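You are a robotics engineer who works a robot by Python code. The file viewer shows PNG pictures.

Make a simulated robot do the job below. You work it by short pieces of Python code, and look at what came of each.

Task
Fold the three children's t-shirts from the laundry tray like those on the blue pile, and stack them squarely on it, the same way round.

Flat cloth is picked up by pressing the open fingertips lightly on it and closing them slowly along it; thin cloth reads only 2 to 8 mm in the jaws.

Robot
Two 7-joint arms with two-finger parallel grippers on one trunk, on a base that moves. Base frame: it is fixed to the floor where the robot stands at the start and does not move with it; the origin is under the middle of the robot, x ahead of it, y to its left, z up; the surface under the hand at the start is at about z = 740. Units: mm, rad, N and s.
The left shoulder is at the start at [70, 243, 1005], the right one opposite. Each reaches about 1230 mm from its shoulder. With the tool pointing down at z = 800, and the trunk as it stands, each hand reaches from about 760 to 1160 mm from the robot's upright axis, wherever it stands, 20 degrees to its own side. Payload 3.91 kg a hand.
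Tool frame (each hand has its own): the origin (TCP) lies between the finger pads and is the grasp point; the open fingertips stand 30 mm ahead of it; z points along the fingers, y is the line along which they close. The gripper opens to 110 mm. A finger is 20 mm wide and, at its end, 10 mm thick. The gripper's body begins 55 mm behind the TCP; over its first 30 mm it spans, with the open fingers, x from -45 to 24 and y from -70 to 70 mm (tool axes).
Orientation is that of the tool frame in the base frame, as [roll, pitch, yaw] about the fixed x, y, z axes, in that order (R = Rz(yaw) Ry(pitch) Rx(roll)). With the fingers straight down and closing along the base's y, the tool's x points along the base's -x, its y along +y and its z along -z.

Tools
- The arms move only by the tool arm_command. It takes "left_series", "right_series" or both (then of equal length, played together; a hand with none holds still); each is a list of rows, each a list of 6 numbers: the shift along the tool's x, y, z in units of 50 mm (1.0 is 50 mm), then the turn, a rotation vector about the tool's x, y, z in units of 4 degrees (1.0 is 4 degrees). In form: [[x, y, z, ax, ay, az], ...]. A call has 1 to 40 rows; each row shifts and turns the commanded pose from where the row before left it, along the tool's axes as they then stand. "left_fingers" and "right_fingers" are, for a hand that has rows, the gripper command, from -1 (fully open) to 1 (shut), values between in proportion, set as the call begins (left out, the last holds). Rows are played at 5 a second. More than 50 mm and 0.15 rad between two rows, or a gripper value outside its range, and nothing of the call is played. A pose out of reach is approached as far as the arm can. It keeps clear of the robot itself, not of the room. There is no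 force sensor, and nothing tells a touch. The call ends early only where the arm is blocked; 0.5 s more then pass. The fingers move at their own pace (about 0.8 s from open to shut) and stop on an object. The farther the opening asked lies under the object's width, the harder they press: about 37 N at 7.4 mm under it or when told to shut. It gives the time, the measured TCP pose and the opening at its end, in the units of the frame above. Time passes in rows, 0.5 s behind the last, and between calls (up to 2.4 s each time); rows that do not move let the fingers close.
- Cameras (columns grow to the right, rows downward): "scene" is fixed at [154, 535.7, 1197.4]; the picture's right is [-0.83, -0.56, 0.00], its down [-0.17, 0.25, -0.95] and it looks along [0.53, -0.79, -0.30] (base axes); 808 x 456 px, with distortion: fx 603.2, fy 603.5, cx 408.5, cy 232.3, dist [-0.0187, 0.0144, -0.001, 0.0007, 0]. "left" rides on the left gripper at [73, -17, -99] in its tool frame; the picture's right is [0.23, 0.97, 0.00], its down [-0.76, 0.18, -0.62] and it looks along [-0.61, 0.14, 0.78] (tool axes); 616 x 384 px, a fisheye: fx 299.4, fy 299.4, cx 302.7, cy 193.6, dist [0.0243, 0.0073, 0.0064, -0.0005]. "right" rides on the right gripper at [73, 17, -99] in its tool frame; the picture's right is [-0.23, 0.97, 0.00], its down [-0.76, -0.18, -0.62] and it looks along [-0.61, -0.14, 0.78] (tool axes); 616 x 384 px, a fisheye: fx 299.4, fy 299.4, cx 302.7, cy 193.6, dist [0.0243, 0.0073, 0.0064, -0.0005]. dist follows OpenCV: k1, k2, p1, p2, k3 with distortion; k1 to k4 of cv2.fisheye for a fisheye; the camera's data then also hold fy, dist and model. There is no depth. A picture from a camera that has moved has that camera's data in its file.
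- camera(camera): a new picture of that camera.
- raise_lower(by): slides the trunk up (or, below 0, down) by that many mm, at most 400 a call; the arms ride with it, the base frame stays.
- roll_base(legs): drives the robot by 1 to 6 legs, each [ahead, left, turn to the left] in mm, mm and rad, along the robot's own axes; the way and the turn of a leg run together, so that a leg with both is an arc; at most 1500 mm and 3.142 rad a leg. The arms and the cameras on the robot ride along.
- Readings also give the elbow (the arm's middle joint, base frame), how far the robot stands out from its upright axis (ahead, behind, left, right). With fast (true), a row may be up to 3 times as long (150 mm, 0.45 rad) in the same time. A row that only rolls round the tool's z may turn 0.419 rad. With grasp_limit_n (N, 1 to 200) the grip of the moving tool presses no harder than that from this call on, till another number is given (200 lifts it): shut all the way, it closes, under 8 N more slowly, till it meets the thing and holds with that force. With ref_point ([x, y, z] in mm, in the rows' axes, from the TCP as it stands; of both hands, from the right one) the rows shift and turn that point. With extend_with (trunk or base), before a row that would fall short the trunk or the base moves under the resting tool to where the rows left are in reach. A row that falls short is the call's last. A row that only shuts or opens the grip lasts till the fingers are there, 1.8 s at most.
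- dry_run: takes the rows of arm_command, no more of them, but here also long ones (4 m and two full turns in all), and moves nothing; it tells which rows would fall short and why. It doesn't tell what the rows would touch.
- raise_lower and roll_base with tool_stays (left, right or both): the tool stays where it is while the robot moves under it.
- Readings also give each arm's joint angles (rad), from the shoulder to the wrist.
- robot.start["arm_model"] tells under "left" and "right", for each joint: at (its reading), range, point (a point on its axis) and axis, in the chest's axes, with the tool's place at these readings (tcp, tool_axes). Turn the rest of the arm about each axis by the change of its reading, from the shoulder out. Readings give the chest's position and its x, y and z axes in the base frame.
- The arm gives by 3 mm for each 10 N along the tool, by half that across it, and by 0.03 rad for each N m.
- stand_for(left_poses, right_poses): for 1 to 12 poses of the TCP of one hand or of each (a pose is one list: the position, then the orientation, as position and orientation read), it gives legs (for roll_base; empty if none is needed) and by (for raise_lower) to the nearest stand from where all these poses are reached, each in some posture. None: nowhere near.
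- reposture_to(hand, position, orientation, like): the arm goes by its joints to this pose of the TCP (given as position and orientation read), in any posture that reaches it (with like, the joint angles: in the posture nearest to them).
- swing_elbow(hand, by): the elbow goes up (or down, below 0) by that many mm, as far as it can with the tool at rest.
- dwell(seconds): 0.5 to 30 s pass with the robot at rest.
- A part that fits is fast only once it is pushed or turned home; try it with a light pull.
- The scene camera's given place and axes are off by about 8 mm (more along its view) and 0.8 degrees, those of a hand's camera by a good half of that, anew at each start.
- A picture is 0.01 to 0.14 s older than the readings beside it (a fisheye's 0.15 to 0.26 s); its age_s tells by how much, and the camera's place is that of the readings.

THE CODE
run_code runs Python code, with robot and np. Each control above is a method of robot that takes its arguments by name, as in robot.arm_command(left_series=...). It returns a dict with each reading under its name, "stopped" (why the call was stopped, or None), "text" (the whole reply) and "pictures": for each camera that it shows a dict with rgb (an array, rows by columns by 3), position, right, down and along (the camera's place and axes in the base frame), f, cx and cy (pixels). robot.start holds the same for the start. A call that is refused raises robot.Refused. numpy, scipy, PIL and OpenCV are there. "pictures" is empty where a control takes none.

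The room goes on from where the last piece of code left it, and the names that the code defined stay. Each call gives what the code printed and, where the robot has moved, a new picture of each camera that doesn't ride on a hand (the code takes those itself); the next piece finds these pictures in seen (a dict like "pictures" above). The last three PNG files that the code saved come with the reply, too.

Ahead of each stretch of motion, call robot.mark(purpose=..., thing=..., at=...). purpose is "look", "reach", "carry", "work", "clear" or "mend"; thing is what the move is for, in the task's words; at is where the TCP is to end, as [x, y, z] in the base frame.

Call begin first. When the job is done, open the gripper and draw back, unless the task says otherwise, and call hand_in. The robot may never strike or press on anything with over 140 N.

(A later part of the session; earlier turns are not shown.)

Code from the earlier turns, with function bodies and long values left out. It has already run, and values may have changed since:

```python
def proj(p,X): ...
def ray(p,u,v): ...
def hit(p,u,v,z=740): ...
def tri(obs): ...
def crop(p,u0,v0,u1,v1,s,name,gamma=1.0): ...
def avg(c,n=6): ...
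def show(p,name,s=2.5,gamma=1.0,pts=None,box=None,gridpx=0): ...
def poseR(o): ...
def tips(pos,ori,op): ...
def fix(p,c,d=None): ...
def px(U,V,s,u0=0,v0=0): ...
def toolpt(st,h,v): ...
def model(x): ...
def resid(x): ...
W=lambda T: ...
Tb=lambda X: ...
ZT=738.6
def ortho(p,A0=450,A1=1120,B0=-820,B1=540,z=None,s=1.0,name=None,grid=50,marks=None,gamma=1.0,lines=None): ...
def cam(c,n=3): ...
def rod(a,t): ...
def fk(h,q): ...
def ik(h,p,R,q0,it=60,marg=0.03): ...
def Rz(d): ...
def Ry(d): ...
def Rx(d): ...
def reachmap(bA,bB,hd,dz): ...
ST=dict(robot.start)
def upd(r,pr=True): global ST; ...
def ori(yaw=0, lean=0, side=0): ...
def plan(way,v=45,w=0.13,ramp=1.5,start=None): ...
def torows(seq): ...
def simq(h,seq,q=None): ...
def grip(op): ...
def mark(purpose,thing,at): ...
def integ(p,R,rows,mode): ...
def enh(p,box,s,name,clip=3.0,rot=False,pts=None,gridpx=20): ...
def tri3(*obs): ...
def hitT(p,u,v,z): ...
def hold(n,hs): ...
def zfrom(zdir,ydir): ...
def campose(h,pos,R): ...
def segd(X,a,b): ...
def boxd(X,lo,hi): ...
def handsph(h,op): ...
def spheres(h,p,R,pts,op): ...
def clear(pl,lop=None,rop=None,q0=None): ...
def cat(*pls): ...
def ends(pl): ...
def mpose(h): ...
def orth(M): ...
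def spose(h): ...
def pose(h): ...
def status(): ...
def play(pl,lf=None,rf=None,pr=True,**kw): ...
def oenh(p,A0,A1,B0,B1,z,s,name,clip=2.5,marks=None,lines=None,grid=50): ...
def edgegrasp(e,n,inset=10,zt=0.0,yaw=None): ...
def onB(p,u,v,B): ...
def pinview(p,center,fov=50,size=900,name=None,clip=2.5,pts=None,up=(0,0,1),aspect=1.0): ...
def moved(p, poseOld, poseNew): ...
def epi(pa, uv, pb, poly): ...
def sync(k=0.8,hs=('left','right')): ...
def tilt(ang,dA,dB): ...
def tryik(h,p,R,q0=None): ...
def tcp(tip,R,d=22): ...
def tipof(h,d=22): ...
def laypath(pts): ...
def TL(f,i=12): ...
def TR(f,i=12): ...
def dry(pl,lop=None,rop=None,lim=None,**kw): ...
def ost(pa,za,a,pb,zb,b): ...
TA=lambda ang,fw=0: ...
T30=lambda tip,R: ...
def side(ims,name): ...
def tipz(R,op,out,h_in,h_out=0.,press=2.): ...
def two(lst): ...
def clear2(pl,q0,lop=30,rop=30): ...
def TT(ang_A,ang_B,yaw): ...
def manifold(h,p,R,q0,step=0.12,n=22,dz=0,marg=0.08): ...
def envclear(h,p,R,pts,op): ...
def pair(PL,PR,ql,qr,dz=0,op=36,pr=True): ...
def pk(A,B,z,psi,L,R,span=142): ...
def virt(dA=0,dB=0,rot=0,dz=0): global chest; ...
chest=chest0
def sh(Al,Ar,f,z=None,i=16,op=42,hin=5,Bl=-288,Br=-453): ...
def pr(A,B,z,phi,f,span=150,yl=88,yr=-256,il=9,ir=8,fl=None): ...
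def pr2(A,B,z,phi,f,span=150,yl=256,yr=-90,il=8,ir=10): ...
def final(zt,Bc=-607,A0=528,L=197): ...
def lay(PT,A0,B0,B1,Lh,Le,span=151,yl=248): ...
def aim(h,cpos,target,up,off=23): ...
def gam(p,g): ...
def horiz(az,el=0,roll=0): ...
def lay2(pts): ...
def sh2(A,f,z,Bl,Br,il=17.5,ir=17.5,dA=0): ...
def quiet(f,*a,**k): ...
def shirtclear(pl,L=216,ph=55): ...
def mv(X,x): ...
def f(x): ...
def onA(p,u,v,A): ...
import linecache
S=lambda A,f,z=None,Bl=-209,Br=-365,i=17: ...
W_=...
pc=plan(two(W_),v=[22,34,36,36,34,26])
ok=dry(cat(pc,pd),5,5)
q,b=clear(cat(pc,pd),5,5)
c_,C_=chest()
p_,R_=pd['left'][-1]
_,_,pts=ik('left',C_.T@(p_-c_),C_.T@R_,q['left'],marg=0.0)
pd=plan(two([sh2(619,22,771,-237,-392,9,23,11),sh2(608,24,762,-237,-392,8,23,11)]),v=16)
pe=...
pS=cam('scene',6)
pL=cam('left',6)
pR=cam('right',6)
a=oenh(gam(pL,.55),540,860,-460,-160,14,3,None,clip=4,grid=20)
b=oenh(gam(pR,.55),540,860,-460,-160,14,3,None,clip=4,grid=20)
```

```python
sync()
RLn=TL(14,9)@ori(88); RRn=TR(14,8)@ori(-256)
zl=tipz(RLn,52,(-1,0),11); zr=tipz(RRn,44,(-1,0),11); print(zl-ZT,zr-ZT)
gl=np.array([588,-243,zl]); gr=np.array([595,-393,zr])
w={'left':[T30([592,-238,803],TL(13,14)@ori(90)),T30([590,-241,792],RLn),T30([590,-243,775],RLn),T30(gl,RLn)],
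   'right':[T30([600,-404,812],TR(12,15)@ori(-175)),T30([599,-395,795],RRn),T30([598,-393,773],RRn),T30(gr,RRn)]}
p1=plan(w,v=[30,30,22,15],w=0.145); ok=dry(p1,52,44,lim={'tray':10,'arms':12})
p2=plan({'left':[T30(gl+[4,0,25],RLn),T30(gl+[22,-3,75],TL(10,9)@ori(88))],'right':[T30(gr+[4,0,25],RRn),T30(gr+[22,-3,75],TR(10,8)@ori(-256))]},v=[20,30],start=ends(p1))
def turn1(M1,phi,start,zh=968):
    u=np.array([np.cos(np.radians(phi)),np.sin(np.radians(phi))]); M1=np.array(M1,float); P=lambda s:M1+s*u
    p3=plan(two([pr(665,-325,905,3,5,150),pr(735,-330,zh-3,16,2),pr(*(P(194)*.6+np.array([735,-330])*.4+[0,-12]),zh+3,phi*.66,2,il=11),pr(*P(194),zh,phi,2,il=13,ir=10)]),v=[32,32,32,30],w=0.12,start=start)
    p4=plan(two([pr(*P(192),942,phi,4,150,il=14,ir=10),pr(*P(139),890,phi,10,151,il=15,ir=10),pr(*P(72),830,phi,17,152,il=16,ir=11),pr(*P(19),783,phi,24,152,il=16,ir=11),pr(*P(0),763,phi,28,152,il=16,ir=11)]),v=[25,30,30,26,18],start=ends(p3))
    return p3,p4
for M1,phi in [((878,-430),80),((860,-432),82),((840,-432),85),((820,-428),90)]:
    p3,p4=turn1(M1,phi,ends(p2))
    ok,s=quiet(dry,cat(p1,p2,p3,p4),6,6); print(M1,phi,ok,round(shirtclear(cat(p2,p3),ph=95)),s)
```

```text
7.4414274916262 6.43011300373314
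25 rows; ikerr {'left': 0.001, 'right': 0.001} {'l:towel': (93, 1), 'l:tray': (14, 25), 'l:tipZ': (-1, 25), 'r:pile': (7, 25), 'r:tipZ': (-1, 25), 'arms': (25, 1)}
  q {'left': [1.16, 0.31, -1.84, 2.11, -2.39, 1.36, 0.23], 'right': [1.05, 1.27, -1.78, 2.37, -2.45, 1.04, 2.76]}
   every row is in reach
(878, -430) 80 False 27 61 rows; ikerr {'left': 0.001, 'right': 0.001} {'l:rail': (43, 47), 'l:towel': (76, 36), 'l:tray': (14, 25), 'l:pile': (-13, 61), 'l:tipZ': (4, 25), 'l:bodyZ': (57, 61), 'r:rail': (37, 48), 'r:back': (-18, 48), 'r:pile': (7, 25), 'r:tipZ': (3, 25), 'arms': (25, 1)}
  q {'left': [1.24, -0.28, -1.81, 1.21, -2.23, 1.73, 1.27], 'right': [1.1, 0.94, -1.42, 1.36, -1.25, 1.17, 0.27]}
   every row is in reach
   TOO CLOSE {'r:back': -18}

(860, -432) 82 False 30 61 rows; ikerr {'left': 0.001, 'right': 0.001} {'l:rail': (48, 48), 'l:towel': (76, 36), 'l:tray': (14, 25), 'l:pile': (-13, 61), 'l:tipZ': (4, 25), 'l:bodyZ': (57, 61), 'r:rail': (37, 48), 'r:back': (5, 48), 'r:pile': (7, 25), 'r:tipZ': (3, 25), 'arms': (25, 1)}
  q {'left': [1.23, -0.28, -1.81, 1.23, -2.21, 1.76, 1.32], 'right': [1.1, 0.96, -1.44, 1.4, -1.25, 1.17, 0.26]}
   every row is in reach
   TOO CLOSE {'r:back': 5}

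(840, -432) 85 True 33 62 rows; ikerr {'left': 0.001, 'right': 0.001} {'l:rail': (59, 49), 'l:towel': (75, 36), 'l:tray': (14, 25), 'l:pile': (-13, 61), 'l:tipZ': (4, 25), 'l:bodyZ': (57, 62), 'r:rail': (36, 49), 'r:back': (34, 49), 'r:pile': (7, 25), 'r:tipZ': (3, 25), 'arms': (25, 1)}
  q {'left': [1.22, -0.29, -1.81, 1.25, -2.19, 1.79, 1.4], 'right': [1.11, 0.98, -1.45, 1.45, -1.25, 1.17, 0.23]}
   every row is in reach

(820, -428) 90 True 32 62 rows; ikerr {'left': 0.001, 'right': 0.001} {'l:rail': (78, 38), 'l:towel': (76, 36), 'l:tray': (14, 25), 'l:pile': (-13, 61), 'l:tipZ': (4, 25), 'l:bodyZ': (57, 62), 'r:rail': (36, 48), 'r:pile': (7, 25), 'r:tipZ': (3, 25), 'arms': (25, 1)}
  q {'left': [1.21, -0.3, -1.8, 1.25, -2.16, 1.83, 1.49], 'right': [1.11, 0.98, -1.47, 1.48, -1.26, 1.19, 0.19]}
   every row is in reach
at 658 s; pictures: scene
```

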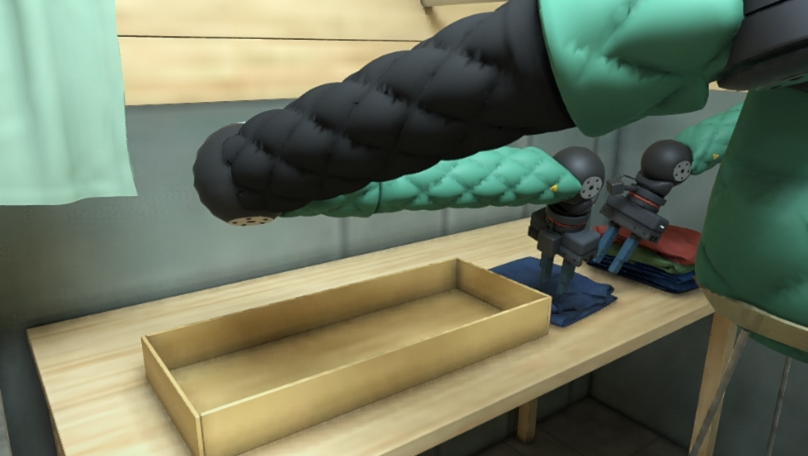

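```python
def housing(p,R):
    X=np.array([[x,y,z] for x in np.linspace(-45,24,5) for y in np.linspace(-70,70,9) for z in(-55,-70,-85,-110)],float)
    X=X[~((X[:,0]<-25)&(np.abs(X[:,1])>200))]
    return p+X@R.T
def pileclr(pl,h,top=90):
    return min(boxd(housing(p,R),[521,-712,738],[758,-520,ZT+top]).min() for p,R in pl[h])
def turn1(M1,phi,start,zh=968,fe=24,il=13,ir=12):
    u=np.array([np.cos(np.radians(phi)),np.sin(np.radians(phi))]); M1=np.array(M1,float); P=lambda s:M1+s*u
    p3=plan(two([pr(665,-325,905,3,5,150),pr(735,-330,zh-3,16,2),pr(*(P(194)*.6+np.array([735,-330])*.4+[0,-12]),zh+3,phi*.66,2,il=11),pr(*P(194),zh,phi,2,il=13,ir=9)]),v=[32,32,32,30],w=0.12,start=start)
    p4=plan(two([pr(*P(192),942,phi,4,150,il=13,ir=9),pr(*P(139),890,phi,8,151,il=13,ir=10),pr(*P(72),830,phi,14,152,il=il,ir=ir),pr(*P(19),783,phi,fe-4,152,il=il,ir=ir),pr(*P(0),763,phi,fe,152,il=il,ir=ir)]),v=[25,30,30,26,18],start=ends(p3))
    return p3,p4
for M1,phi,fe,il,ir in [((855,-428),84,24,13,12),((855,-428),84,20,12,12),((858,-428),84,22,10,13),((862,-428),86,22,10,12),((870,-428),90,24,10,12)]:
    p3,p4=turn1(M1,phi,ends(p2),fe=fe,il=il,ir=ir)
    ok,s=quiet(dry,cat(p1,p2,p3,p4),6,6); print(M1,phi,fe,ok,round(pileclr(p4,'left')),quiet(clear,cat(p3,p4),6,6)[1].split('\n')[0],s.split('\n')[2])
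```

```text
(855, -428) 84 24 True 0 32 rows; ikerr {'left': 0.001, 'right': 0.001} {'l:rail': (51, 19), 'l:towel': (75, 6), 'l:tray': (45, 1), 'l:pile': (-13, 32), 'l:tipZ': (19, 32), 'r:rail': (37, 15), 'r:back': (18, 19), 'r:tipZ': (19, 32), 'arms': (30, 6)}    every row is in reach
(855, -428) 84 20 True 4 32 rows; ikerr {'left': 0.001, 'right': 0.001} {'l:rail': (51, 19), 'l:towel': (75, 6), 'l:tray': (45, 1), 'l:pile': (-9, 32), 'l:tipZ': (20, 32), 'r:rail': (37, 15), 'r:back': (18, 19), 'r:tipZ': (20, 32), 'arms': (30, 6)}    every row is in reach
(858, -428) 84 22 True 2 32 rows; ikerr {'left': 0.001, 'right': 0.001} {'l:rail': (50, 19), 'l:towel': (75, 6), 'l:tray': (45, 1), 'l:pile': (-8, 32), 'l:tipZ': (20, 32), 'r:rail': (37, 15), 'r:back': (15, 19), 'r:tipZ': (19, 32), 'arms': (30, 6)}    every row is in reach
(862, -428) 86 22 True 0 32 rows; ikerr {'left': 0.001, 'right': 0.001} {'l:rail': (51, 19), 'l:towel': (75, 6), 'l:tray': (45, 1), 'l:pile': (-12, 32), 'l:tipZ': (20, 32), 'r:rail': (37, 16), 'r:back': (17, 19), 'r:tipZ': (20, 32), 'arms': (30, 6)}    every row is in reach
(870, -428) 90 24 True 0 32 rows; ikerr {'left': 0.001, 'right': 0.001} {'l:rail': (53, 19), 'l:towel': (75, 6), 'l:tray': (46, 1), 'l:pile': (-13, 31), 'l:tipZ': (19, 32), 'r:rail': (37, 16), 'r:back': (15, 28), 'r:tipZ': (19, 32), 'arms': (14, 32)}    every row is in reach
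at 658 s; pictures: scene
```

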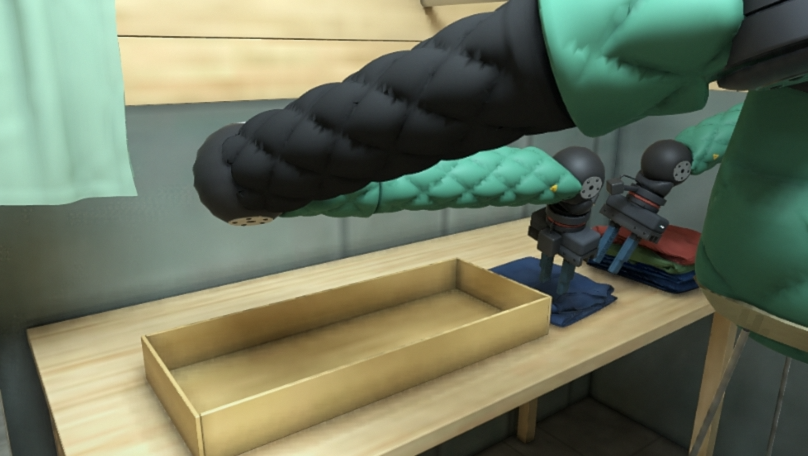

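```python
def housing(p,R):
    X=[[x,y,z] for x in(-24,0,24) for y in np.linspace(-70,70,9) for z in(-55,-70,-85,-110)]+[[-45,y,z] for y in(-35,0,35) for z in(-55,-85,-110)]
    return p+np.array(X,float)@R.T
def turn1(M1,phi,start,zh=968,fe=24,il=13,ir=12):
    u=np.array([np.cos(np.radians(phi)),np.sin(np.radians(phi))]); M1=np.array(M1,float); P=lambda s:M1+s*u
    p3=plan(two([pr(665,-325,905,3,5,150),pr(735,-330,zh-3,16,2),pr(*(P(194)*.6+np.array([735,-330])*.4+[0,-12]),zh+3,phi*.66,2,il=11),pr(*P(194),zh,phi,2,il=13,ir=9)]),v=[32,32,32,30],w=0.12,start=start)
    p4=plan(two([pr(*P(192),942,phi,4,150,il=13,ir=9),pr(*P(139),890,phi,8,151,il=13,ir=10),pr(*P(72),830,phi,13,152,il=il,ir=ir),pr(*P(19),783,phi,fe-2,152,il=il,ir=ir),pr(*P(0),763,phi,fe,152,il=il,ir=ir)]),v=[25,30,30,26,18],start=ends(p3))
    return p3,p4
p3,p4=turn1((848,-428),84,ends(p2),fe=19,il=13,ir=12)
ok,s=quiet(dry,cat(p1,p2,p3,p4),6,6); print(ok,round(pileclr(p4,'left')),quiet(clear,cat(p3,p4),6,6)[1].split('\n')[0])
if ok:
    mark('reach','blue t-shirt, both neck-end corners, all layers',T30(gl,RLn)[0])
    play(p1,lf=52,rf=44)
    pL=cam('left',5); pR=cam('right',5)
    side([enh(gam(pL,.55),(120,0,520,280),2.4,None,clip=4,gridpx=50),enh(gam(pR,.55),(100,0,500,280),2.4,None,clip=4,gridpx=50)],'c.png')
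```

```text
True 6 32 rows; ikerr {'left': 0.001, 'right': 0.001} {'l:rail': (54, 19), 'l:towel': (75, 6), 'l:tray': (45, 1), 'l:pile': (-8, 32), 'l:tipZ': (20, 32), 'r:rail': (37, 15), 'r:back': (25, 19), 'r:tipZ': (20, 32), 'arms': (30, 6)}
t 663.2 stopped None
  left [ 582.6 -239.2  778.7] dev [ 1.8 -0.9  3.9] [ 0.2  0.3 -0.3] open 51.4 elbow [ 610.  282. 1039.] q [ 1.17  0.3  -1.84  2.11 -2.38  1.36  0.23]
  right [ 587.  -396.6  778.4] dev [-0.8  0.5  4.6] [-0.1  0.2 -0.1] open 43.7 elbow [ 394. -863. 1147.] q [ 1.02  1.28 -1.74  2.39 -2.46  1.06  2.76]
at 663 s; pictures: scene, c.png
```

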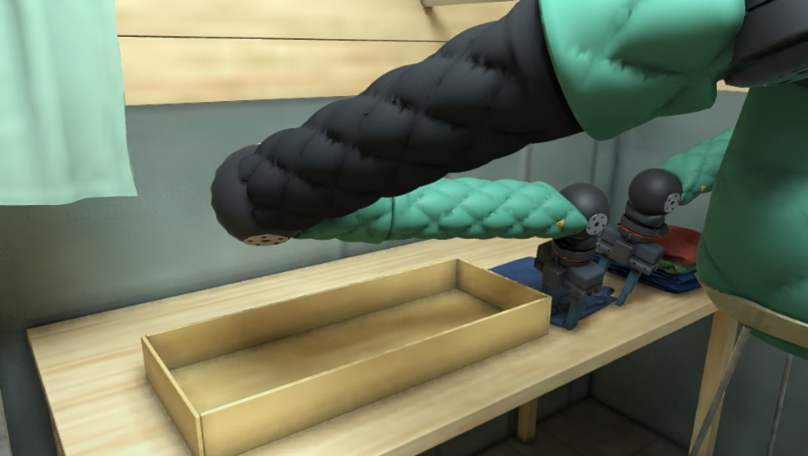

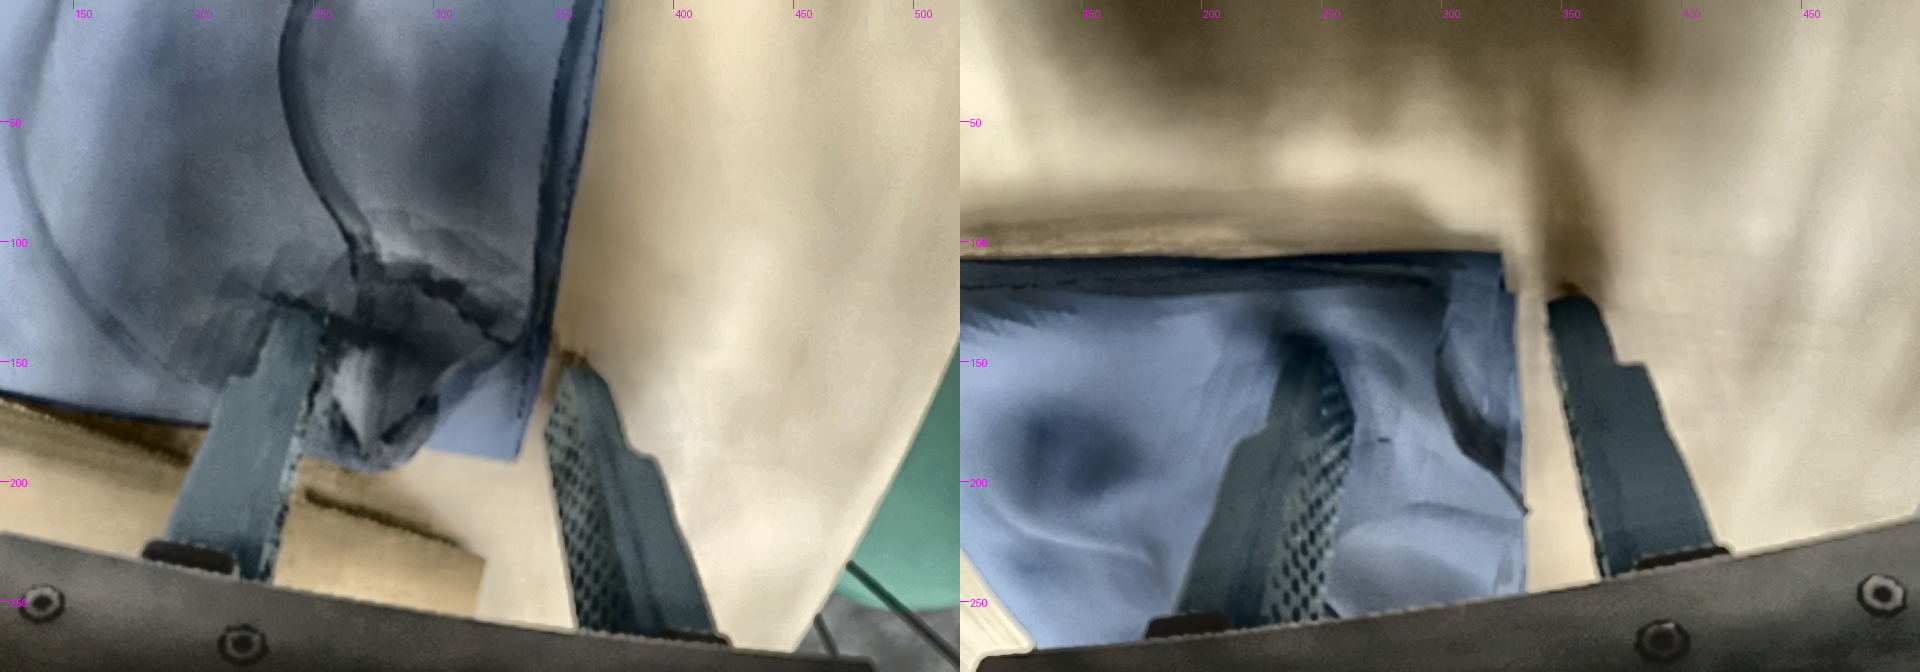

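```python
mark('carry','folded blue t-shirt',T30([848,-428,763],ori(0))[0])
play(hold(2,['left','right']),lf=0,rf=0)
p2=plan({'left':[T30(gl+[4,0,25],RLn),T30(gl+[22,-3,75],TL(10,9)@ori(88))],'right':[T30(gr+[4,0,25],RRn),T30(gr+[19,-3,75],TR(10,8)@ori(-256))]},v=[20,30]); ok=dry(p2,8,8)
if ok and min(ST['left_opening'],ST['right_opening'])>3:
    play(p2)
    pS=cam('scene',5); pL=cam('left',5); pR=cam('right',5)
    enh(gam(pS,.5),(470,220,650,340),9,'b.png',clip=4,gridpx=20)
    side([enh(gam(pL,.55),(120,0,520,280),2.4,None,clip=4,gridpx=50),enh(gam(pR,.55),(100,0,500,280),2.4,None,clip=4,gridpx=50)],'c.png')
```

```text
t 668.7 stopped None
  left [ 582.8 -238.2  775.6] dev [2.1 0.2 0.8] [-0.1 -0.1 -0.1] open 6.7 elbow [ 613.  281. 1035.] q [ 1.16  0.3  -1.84  2.11 -2.4   1.36  0.24]
  right [ 587.9 -397.2  775.7] dev [ 0.2 -0.1  1.9] [-0.1 -0.2  0. ] open 4.9 elbow [ 398. -864. 1147.] q [ 1.01  1.28 -1.74  2.39 -2.47  1.06  2.76]
5 rows; ikerr {'left': 0.001, 'right': 0.0} {'l:towel': (91, 5), 'l:tray': (20, 1), 'l:tipZ': (11, 1), 'r:pile': (14, 1), 'r:tipZ': (11, 1), 'arms': (33, 5)}
  q {'left': [1.24, 0.32, -1.74, 2.12, -2.18, 1.38, 0.17], 'right': [1.14, 1.3, -1.68, 2.4, -2.18, 1.14, 2.63]}
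   every row is in reach
t 670.2 stopped None
  left [ 604.5 -242.3  848.9] dev [-0.3 -1.  -1.3] [ 0.2  0.  -0.3] open 5.2 elbow [ 625.  282. 1082.] q [ 1.25  0.31 -1.74  2.13 -2.18  1.4   0.18]
  right [ 608.7 -400.3  849.7] dev [-0.1 -0.2  0.4] [-0.1 -0.3 -0.3] open 4.9 elbow [ 391. -874. 1177.] q [ 1.14  1.31 -1.67  2.43 -2.19  1.14  2.65]
at 670 s; pictures: scene, b.png, c.png
```

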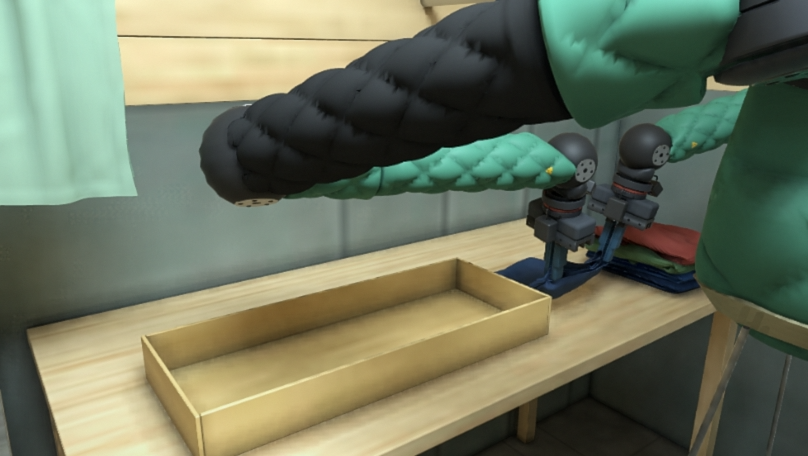

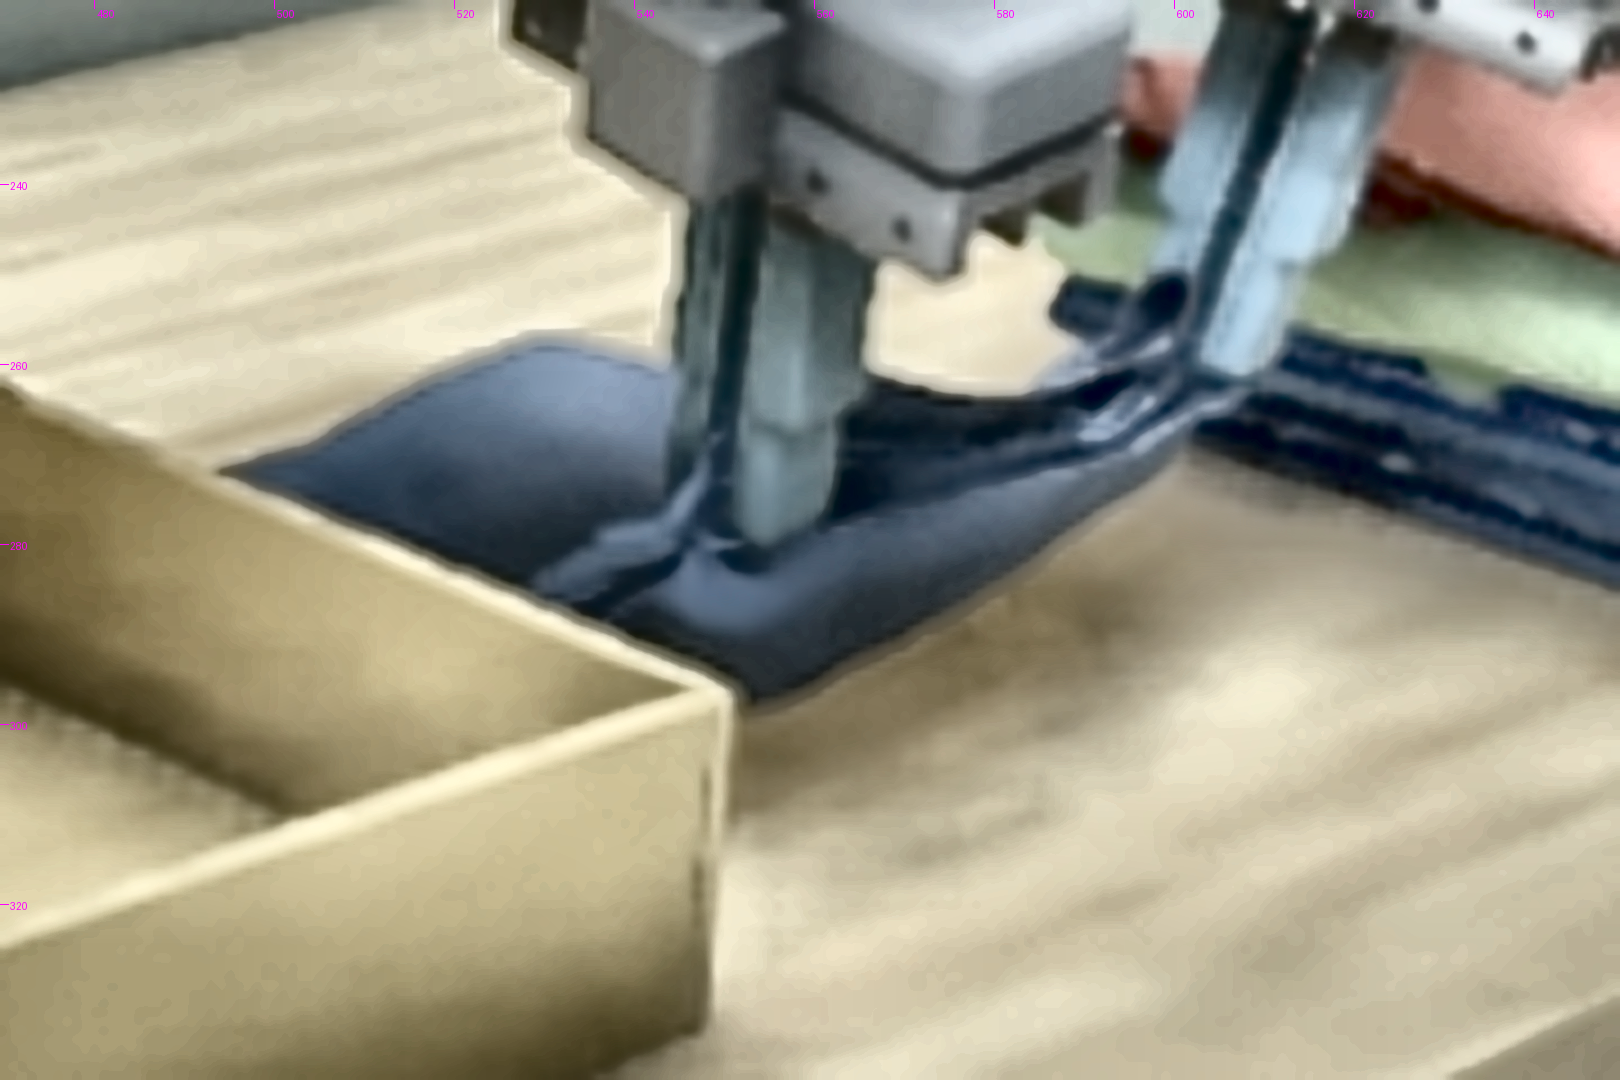

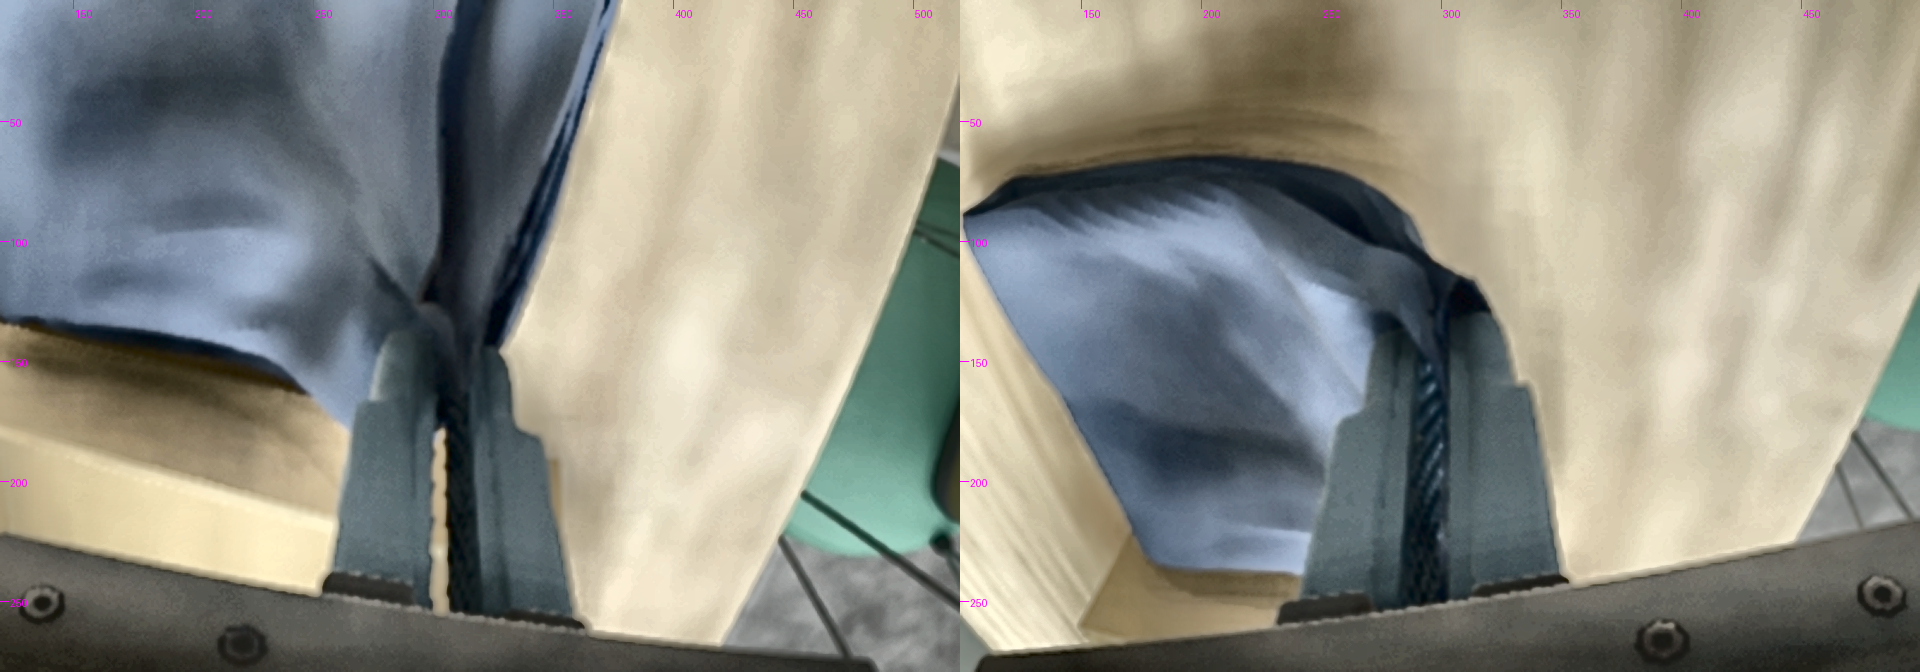

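```python
sync()
p3,p4=turn1((848,-428),84,None,fe=19,il=13,ir=12)
ok=dry(cat(p3,p4),6,6); print(shirtclear(p3,ph=95))
if ok:
    play(p3)
    robot.dwell(seconds=0.5) if False else None
    pS=cam('scene',2); pL=cam('left',2); pR=cam('right',2)
    enh(gam(pS,.5),(340,130,560,300),6,'b.png',clip=4,gridpx=20)
    side([enh(gam(pL,.55),(60,0,560,300),1.9,None,clip=4,gridpx=50),enh(gam(pR,.55),(60,0,560,300),1.9,None,clip=4,gridpx=50)],'c.png')
```

```text
32 rows; ikerr {'left': 0.001, 'right': 0.001} {'l:rail': (54, 19), 'l:towel': (75, 6), 'l:tray': (45, 1), 'l:pile': (-8, 32), 'l:tipZ': (20, 32), 'r:rail': (37, 16), 'r:back': (25, 19), 'r:tipZ': (20, 32), 'arms': (30, 7)}
  q {'left': [1.21, -0.22, -1.75, 1.3, -2.17, 1.68, 1.36], 'right': [1.15, 0.93, -1.48, 1.43, -1.38, 1.26, 0.35]}
   every row is in reach
28.568939121021515
t 675.5 stopped None
  left [ 787.6 -226.3  998.2] dev [0.8 1.2 1. ] [-0.2 -0.1  0. ] open 4.5 elbow [ 651.  263. 1144.] q [ 1.36  0.27 -1.46  1.87 -2.    1.66  1.32]
  right [ 949.1 -244.   997.8] dev [1.7 0.4 0.2] [-0.2  0.  -0.3] open 4.4 elbow [ 658. -647. 1213.] q [ 1.47  0.69 -1.54  1.58 -1.5   1.59  0.84]
at 676 s; pictures: scene, b.png, c.png
```

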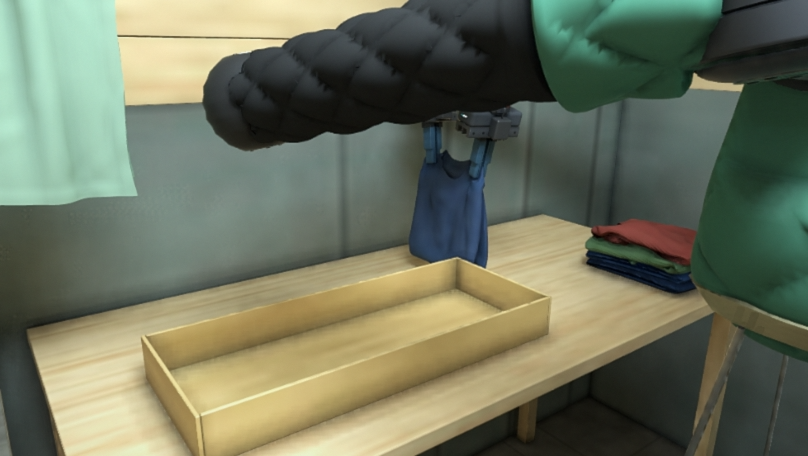

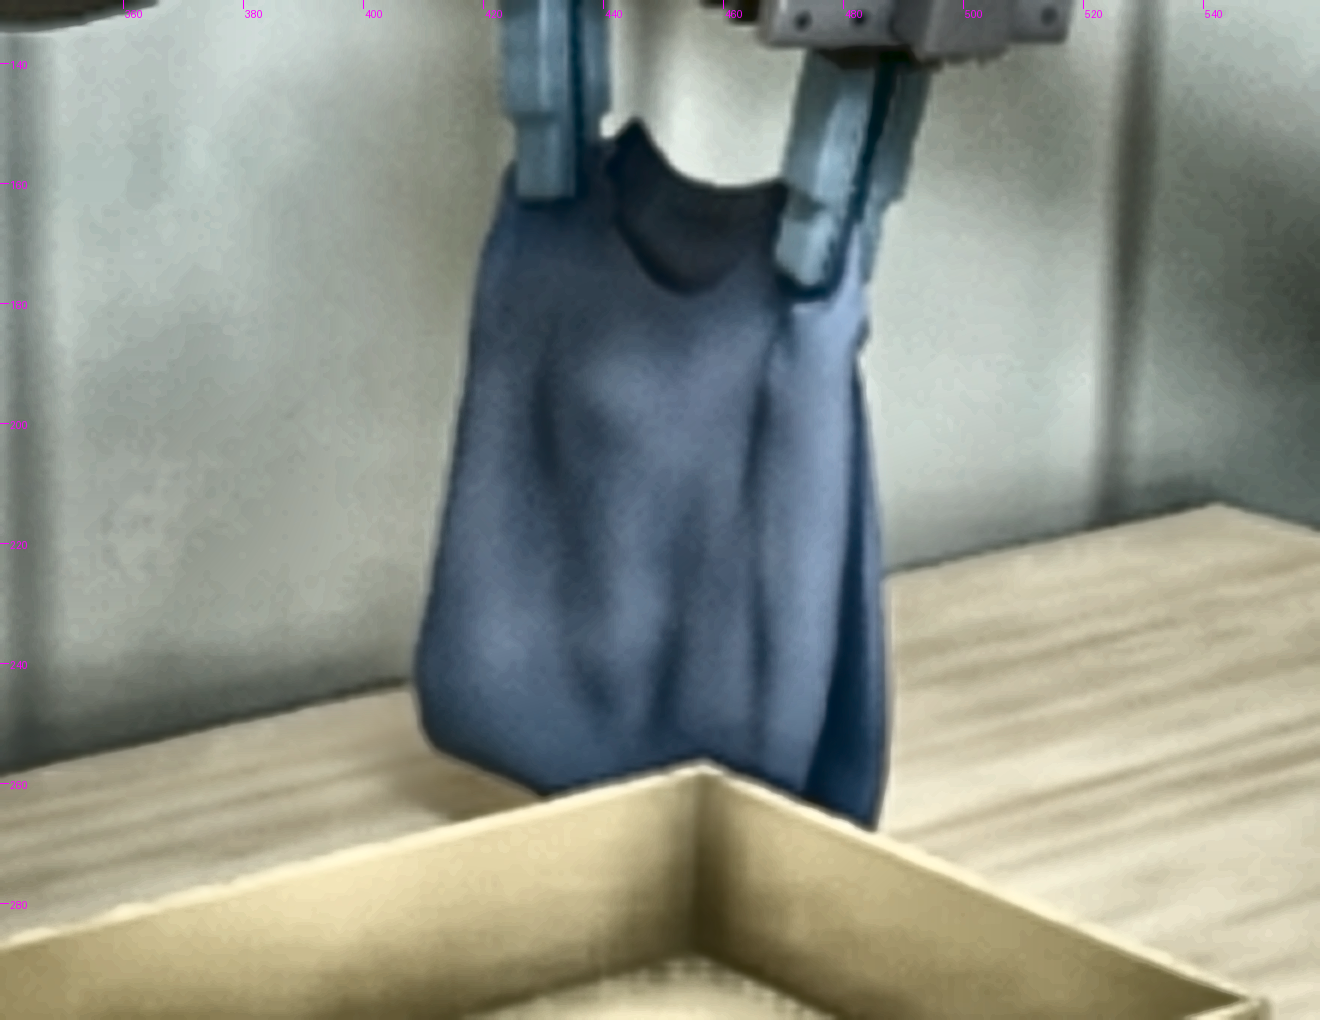

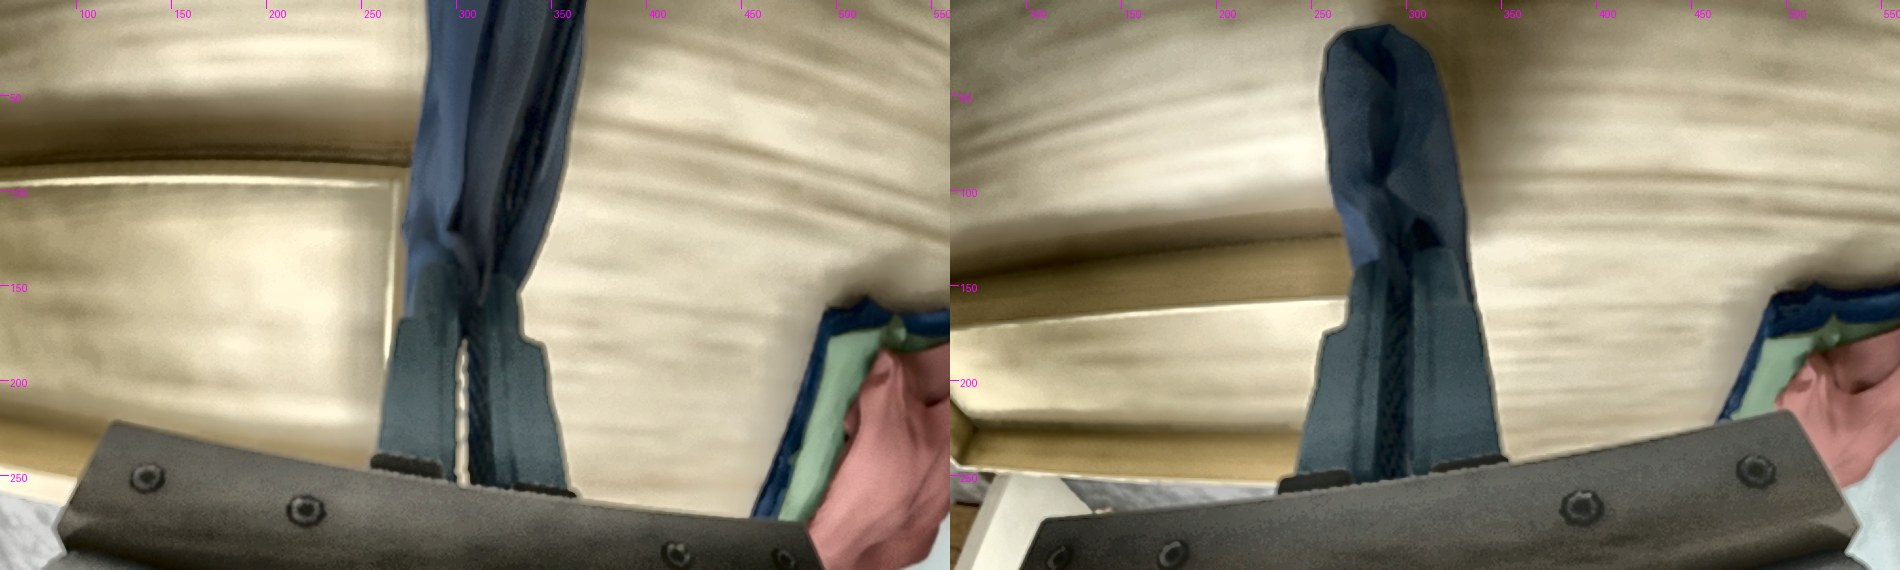

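```python
print([onB(pS,u,v,B).round(0).tolist() for u,v,B in((412,254.5,-235),(430,262,-232))])
sync()
_,p4=turn1((848,-428),84,None,fe=19,il=13,ir=12)
u=np.array([np.cos(np.radians(84)),np.sin(np.radians(84))]); P=lambda s:np.array([848,-428.])+s*u
p4=plan(two([pr(*P(191),940,84,4,150,il=13,ir=9),pr(*P(139),888,84,8,151,il=13,ir=10),pr(*P(72),828,84,13,152,il=13,ir=12),pr(*P(19),783,84,17,152,il=13,ir=12),pr(*P(0),763,84,19,152,il=13,ir=12)]),v=[25,30,30,26,18])
assert dry(p4,6,6)
play(p4)
pS=cam('scene',4); pL=cam('left',5); pR=cam('right',5)
a=oenh(gam(pL,.55),700,1000,-560,-160,14,2.4,None,clip=4,grid=25); b=oenh(gam(pR,.55),700,1000,-560,-160,14,2.4,None,clip=4,grid=25)
side([a,b],'a.png')
enh(gam(pS,.5),(400,170,680,320),6.5,'b.png',clip=4,gridpx=20)
```

```text
[[1000.0, -235.0, 750.0], [932.0, -232.0, 753.0]]
13 rows; ikerr {'left': 0.0, 'right': 0.0} {'l:rail': (64, 1), 'l:towel': (83, 1), 'l:pile': (-8, 13), 'l:tipZ': (20, 13), 'r:rail': (47, 1), 'r:back': (24, 1), 'r:tipZ': (20, 13), 'arms': (45, 2)}
  q {'left': [1.21, -0.22, -1.74, 1.31, -2.18, 1.69, 1.36], 'right': [1.16, 0.94, -1.49, 1.44, -1.38, 1.25, 0.36]}
   every row is in reach
t 679.3 stopped None
  left [ 763.1 -428.4  789.6] dev [-1.7  0.6 -1. ] [-0.1 -0.2 -0.1] open 4.6 elbow [ 642.    7. 1067.] q [ 1.21 -0.21 -1.74  1.34 -2.19  1.69  1.38]
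  right [ 928.5 -445.9  789. ] dev [-0.1  0.3 -1.7] [-0.1 -0.1  0.2] open 4.4 elbow [ 545. -761. 1120.] q [ 1.14  0.95 -1.47  1.47 -1.4   1.25  0.38]
at 679 s; pictures: scene, a.png, b.png
```

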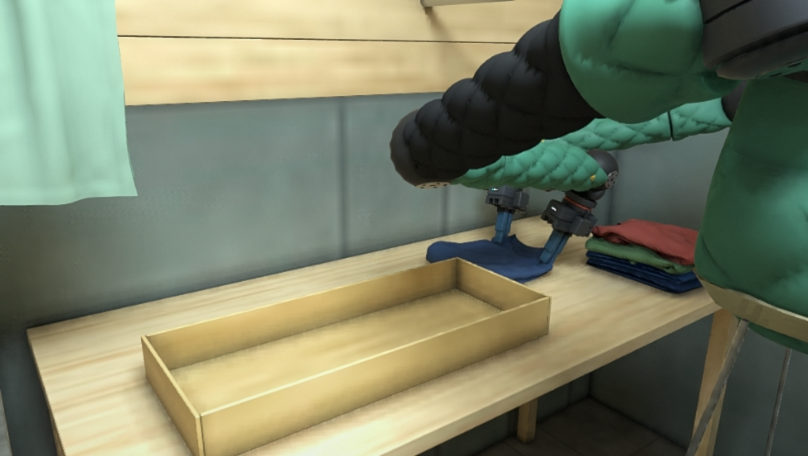

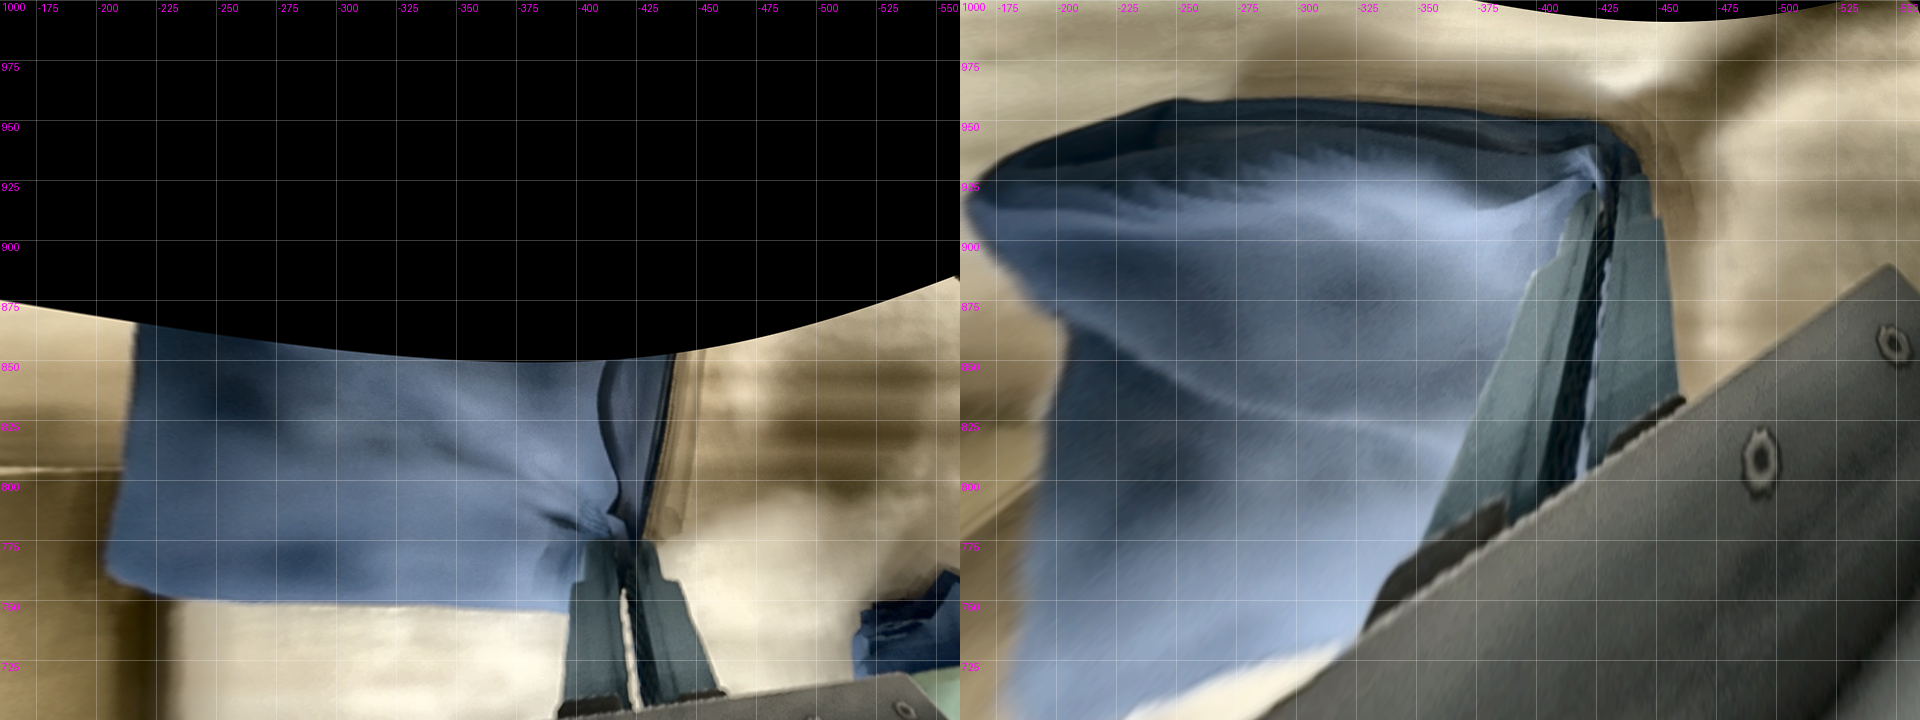

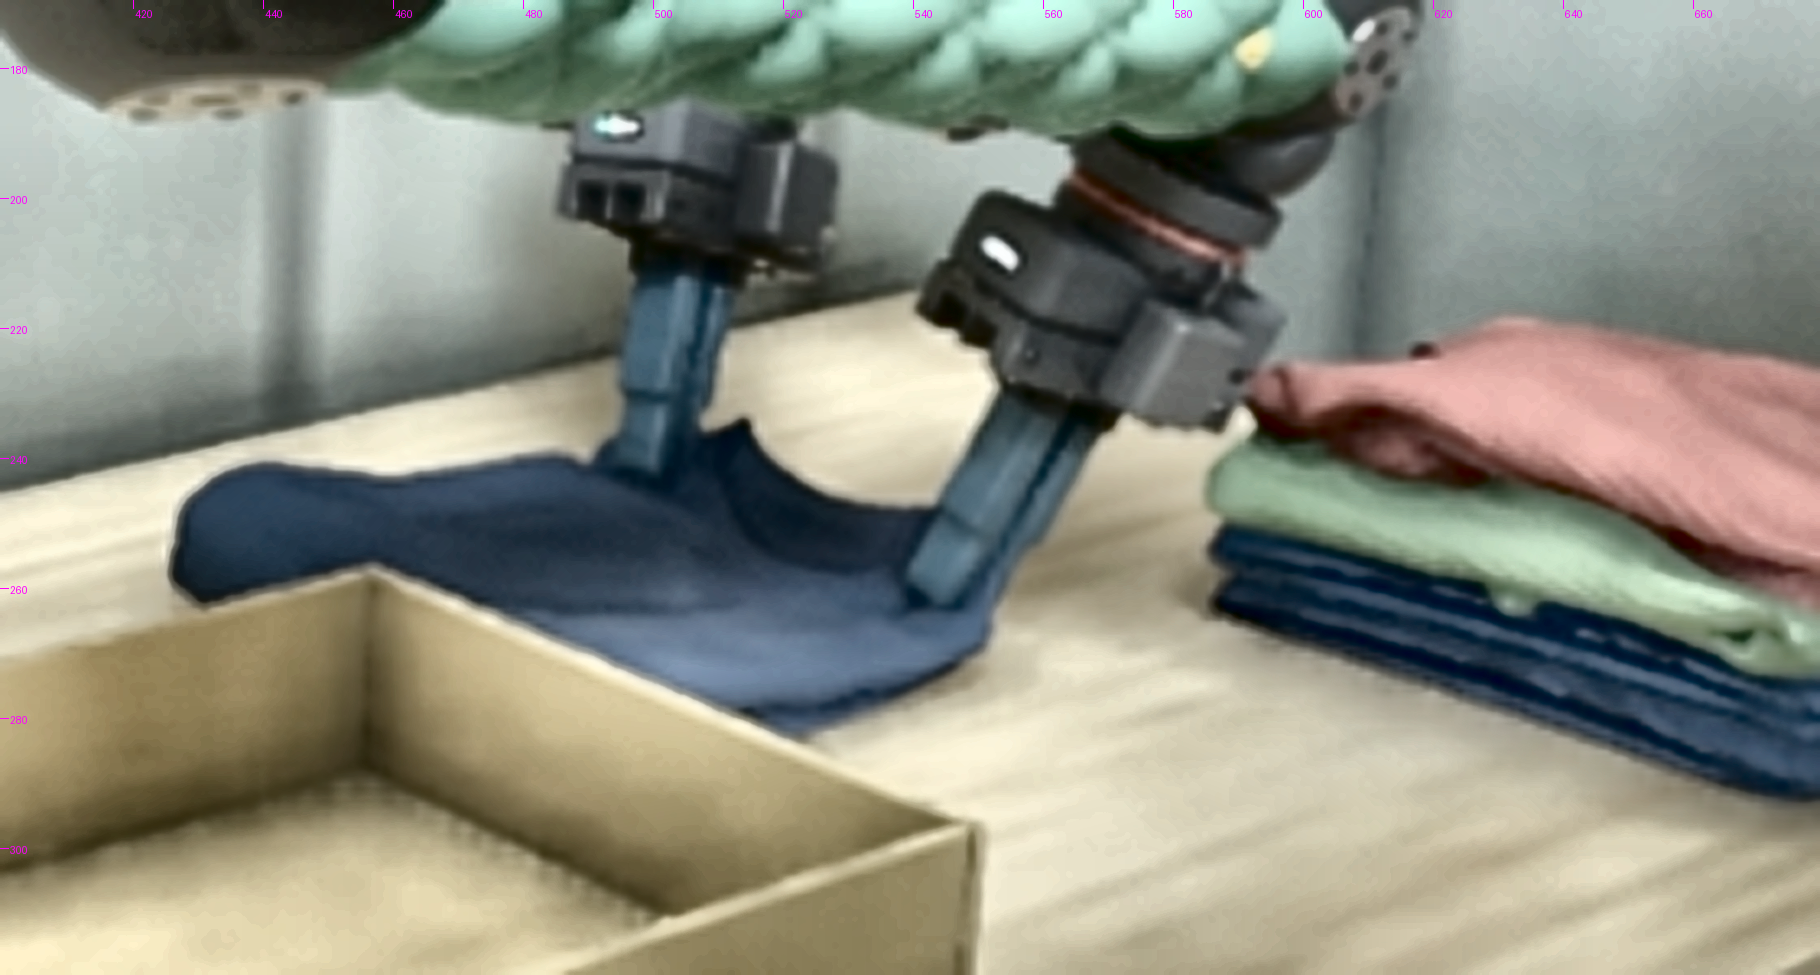

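```python
sync()
a,b=pr(*P(-4),792,84,17,152,il=13,ir=12)
a2,b2=pr2(847,-438,802,-96,13,148)
w={'left':[a,T30([783,-392,855],TT(9,8,172)),T30([838,-318,872],TT(2,-8,166)),T30([908,-372,852],TT(-6,4,163)),a2],
   'right':[b,T30([918,-485,858],TT(-8,16,-175)),T30([853,-545,895],TT(0,14,-181)),T30([783,-505,885],TT(8,14,-185)),b2]}
p5=cat(hold(2,['left','right']),plan(w,v=[20,38,38,38,30])); ok=dry(p5,30,30)
print(pileclr(p5,'left'),pileclr(p5,'right'))
if ok:
    mark('reach','folded blue t-shirt, neck-end corners with the hands swapped',b2[0])
    play(p5,lf=30,rf=30)
    pS=cam('scene',4); pL=cam('left',6); pR=cam('right',6)
    a=oenh(gam(pL,.55),720,980,-520,-200,10,3,None,clip=4,grid=20); b=oenh(gam(pR,.55),720,980,-520,-200,10,3,None,clip=4,grid=20)
    side([a,b],'a.png')
    enh(gam(pS,.5),(400,170,680,320),6.5,'b.png',clip=4,gridpx=20)
    side([enh(gam(pL,.55),(60,0,560,300),1.9,None,clip=4,gridpx=50),enh(gam(pR,.55),(60,0,560,300),1.9,None,clip=4,gridpx=50)],'c.png')
```

```text
17 rows; ikerr {'left': 0.097, 'right': 0.001} {'l:back': (53, 16), 'l:pile': (-7, 1), 'l:tipZ': (15, 1), 'r:back': (42, 4), 'r:pile': (20, 14), 'r:tipZ': (14, 1), 'arms': (27, 16)}
  q {'left': [1.19, -0.4, -1.4, 0.61, -2.08, 1.71, 0.61], 'right': [1.11, 1.22, -1.54, 2.06, -1.97, 1.02, 1.11]}
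   left hand would fall short: row 16, 17 (row 16: joint 2 at its end (1 is at the shoulder); short by 14.0 mm and 0.017 rad; no clear posture reaches the last pose from here; it does with the base 71.0 mm ahead and -71.0 to the left; with extend_with the robot looks for a place from which the rows are in reach)
5.6099354594050395 35.894042365307776
at 679 s; pictures: scene
```

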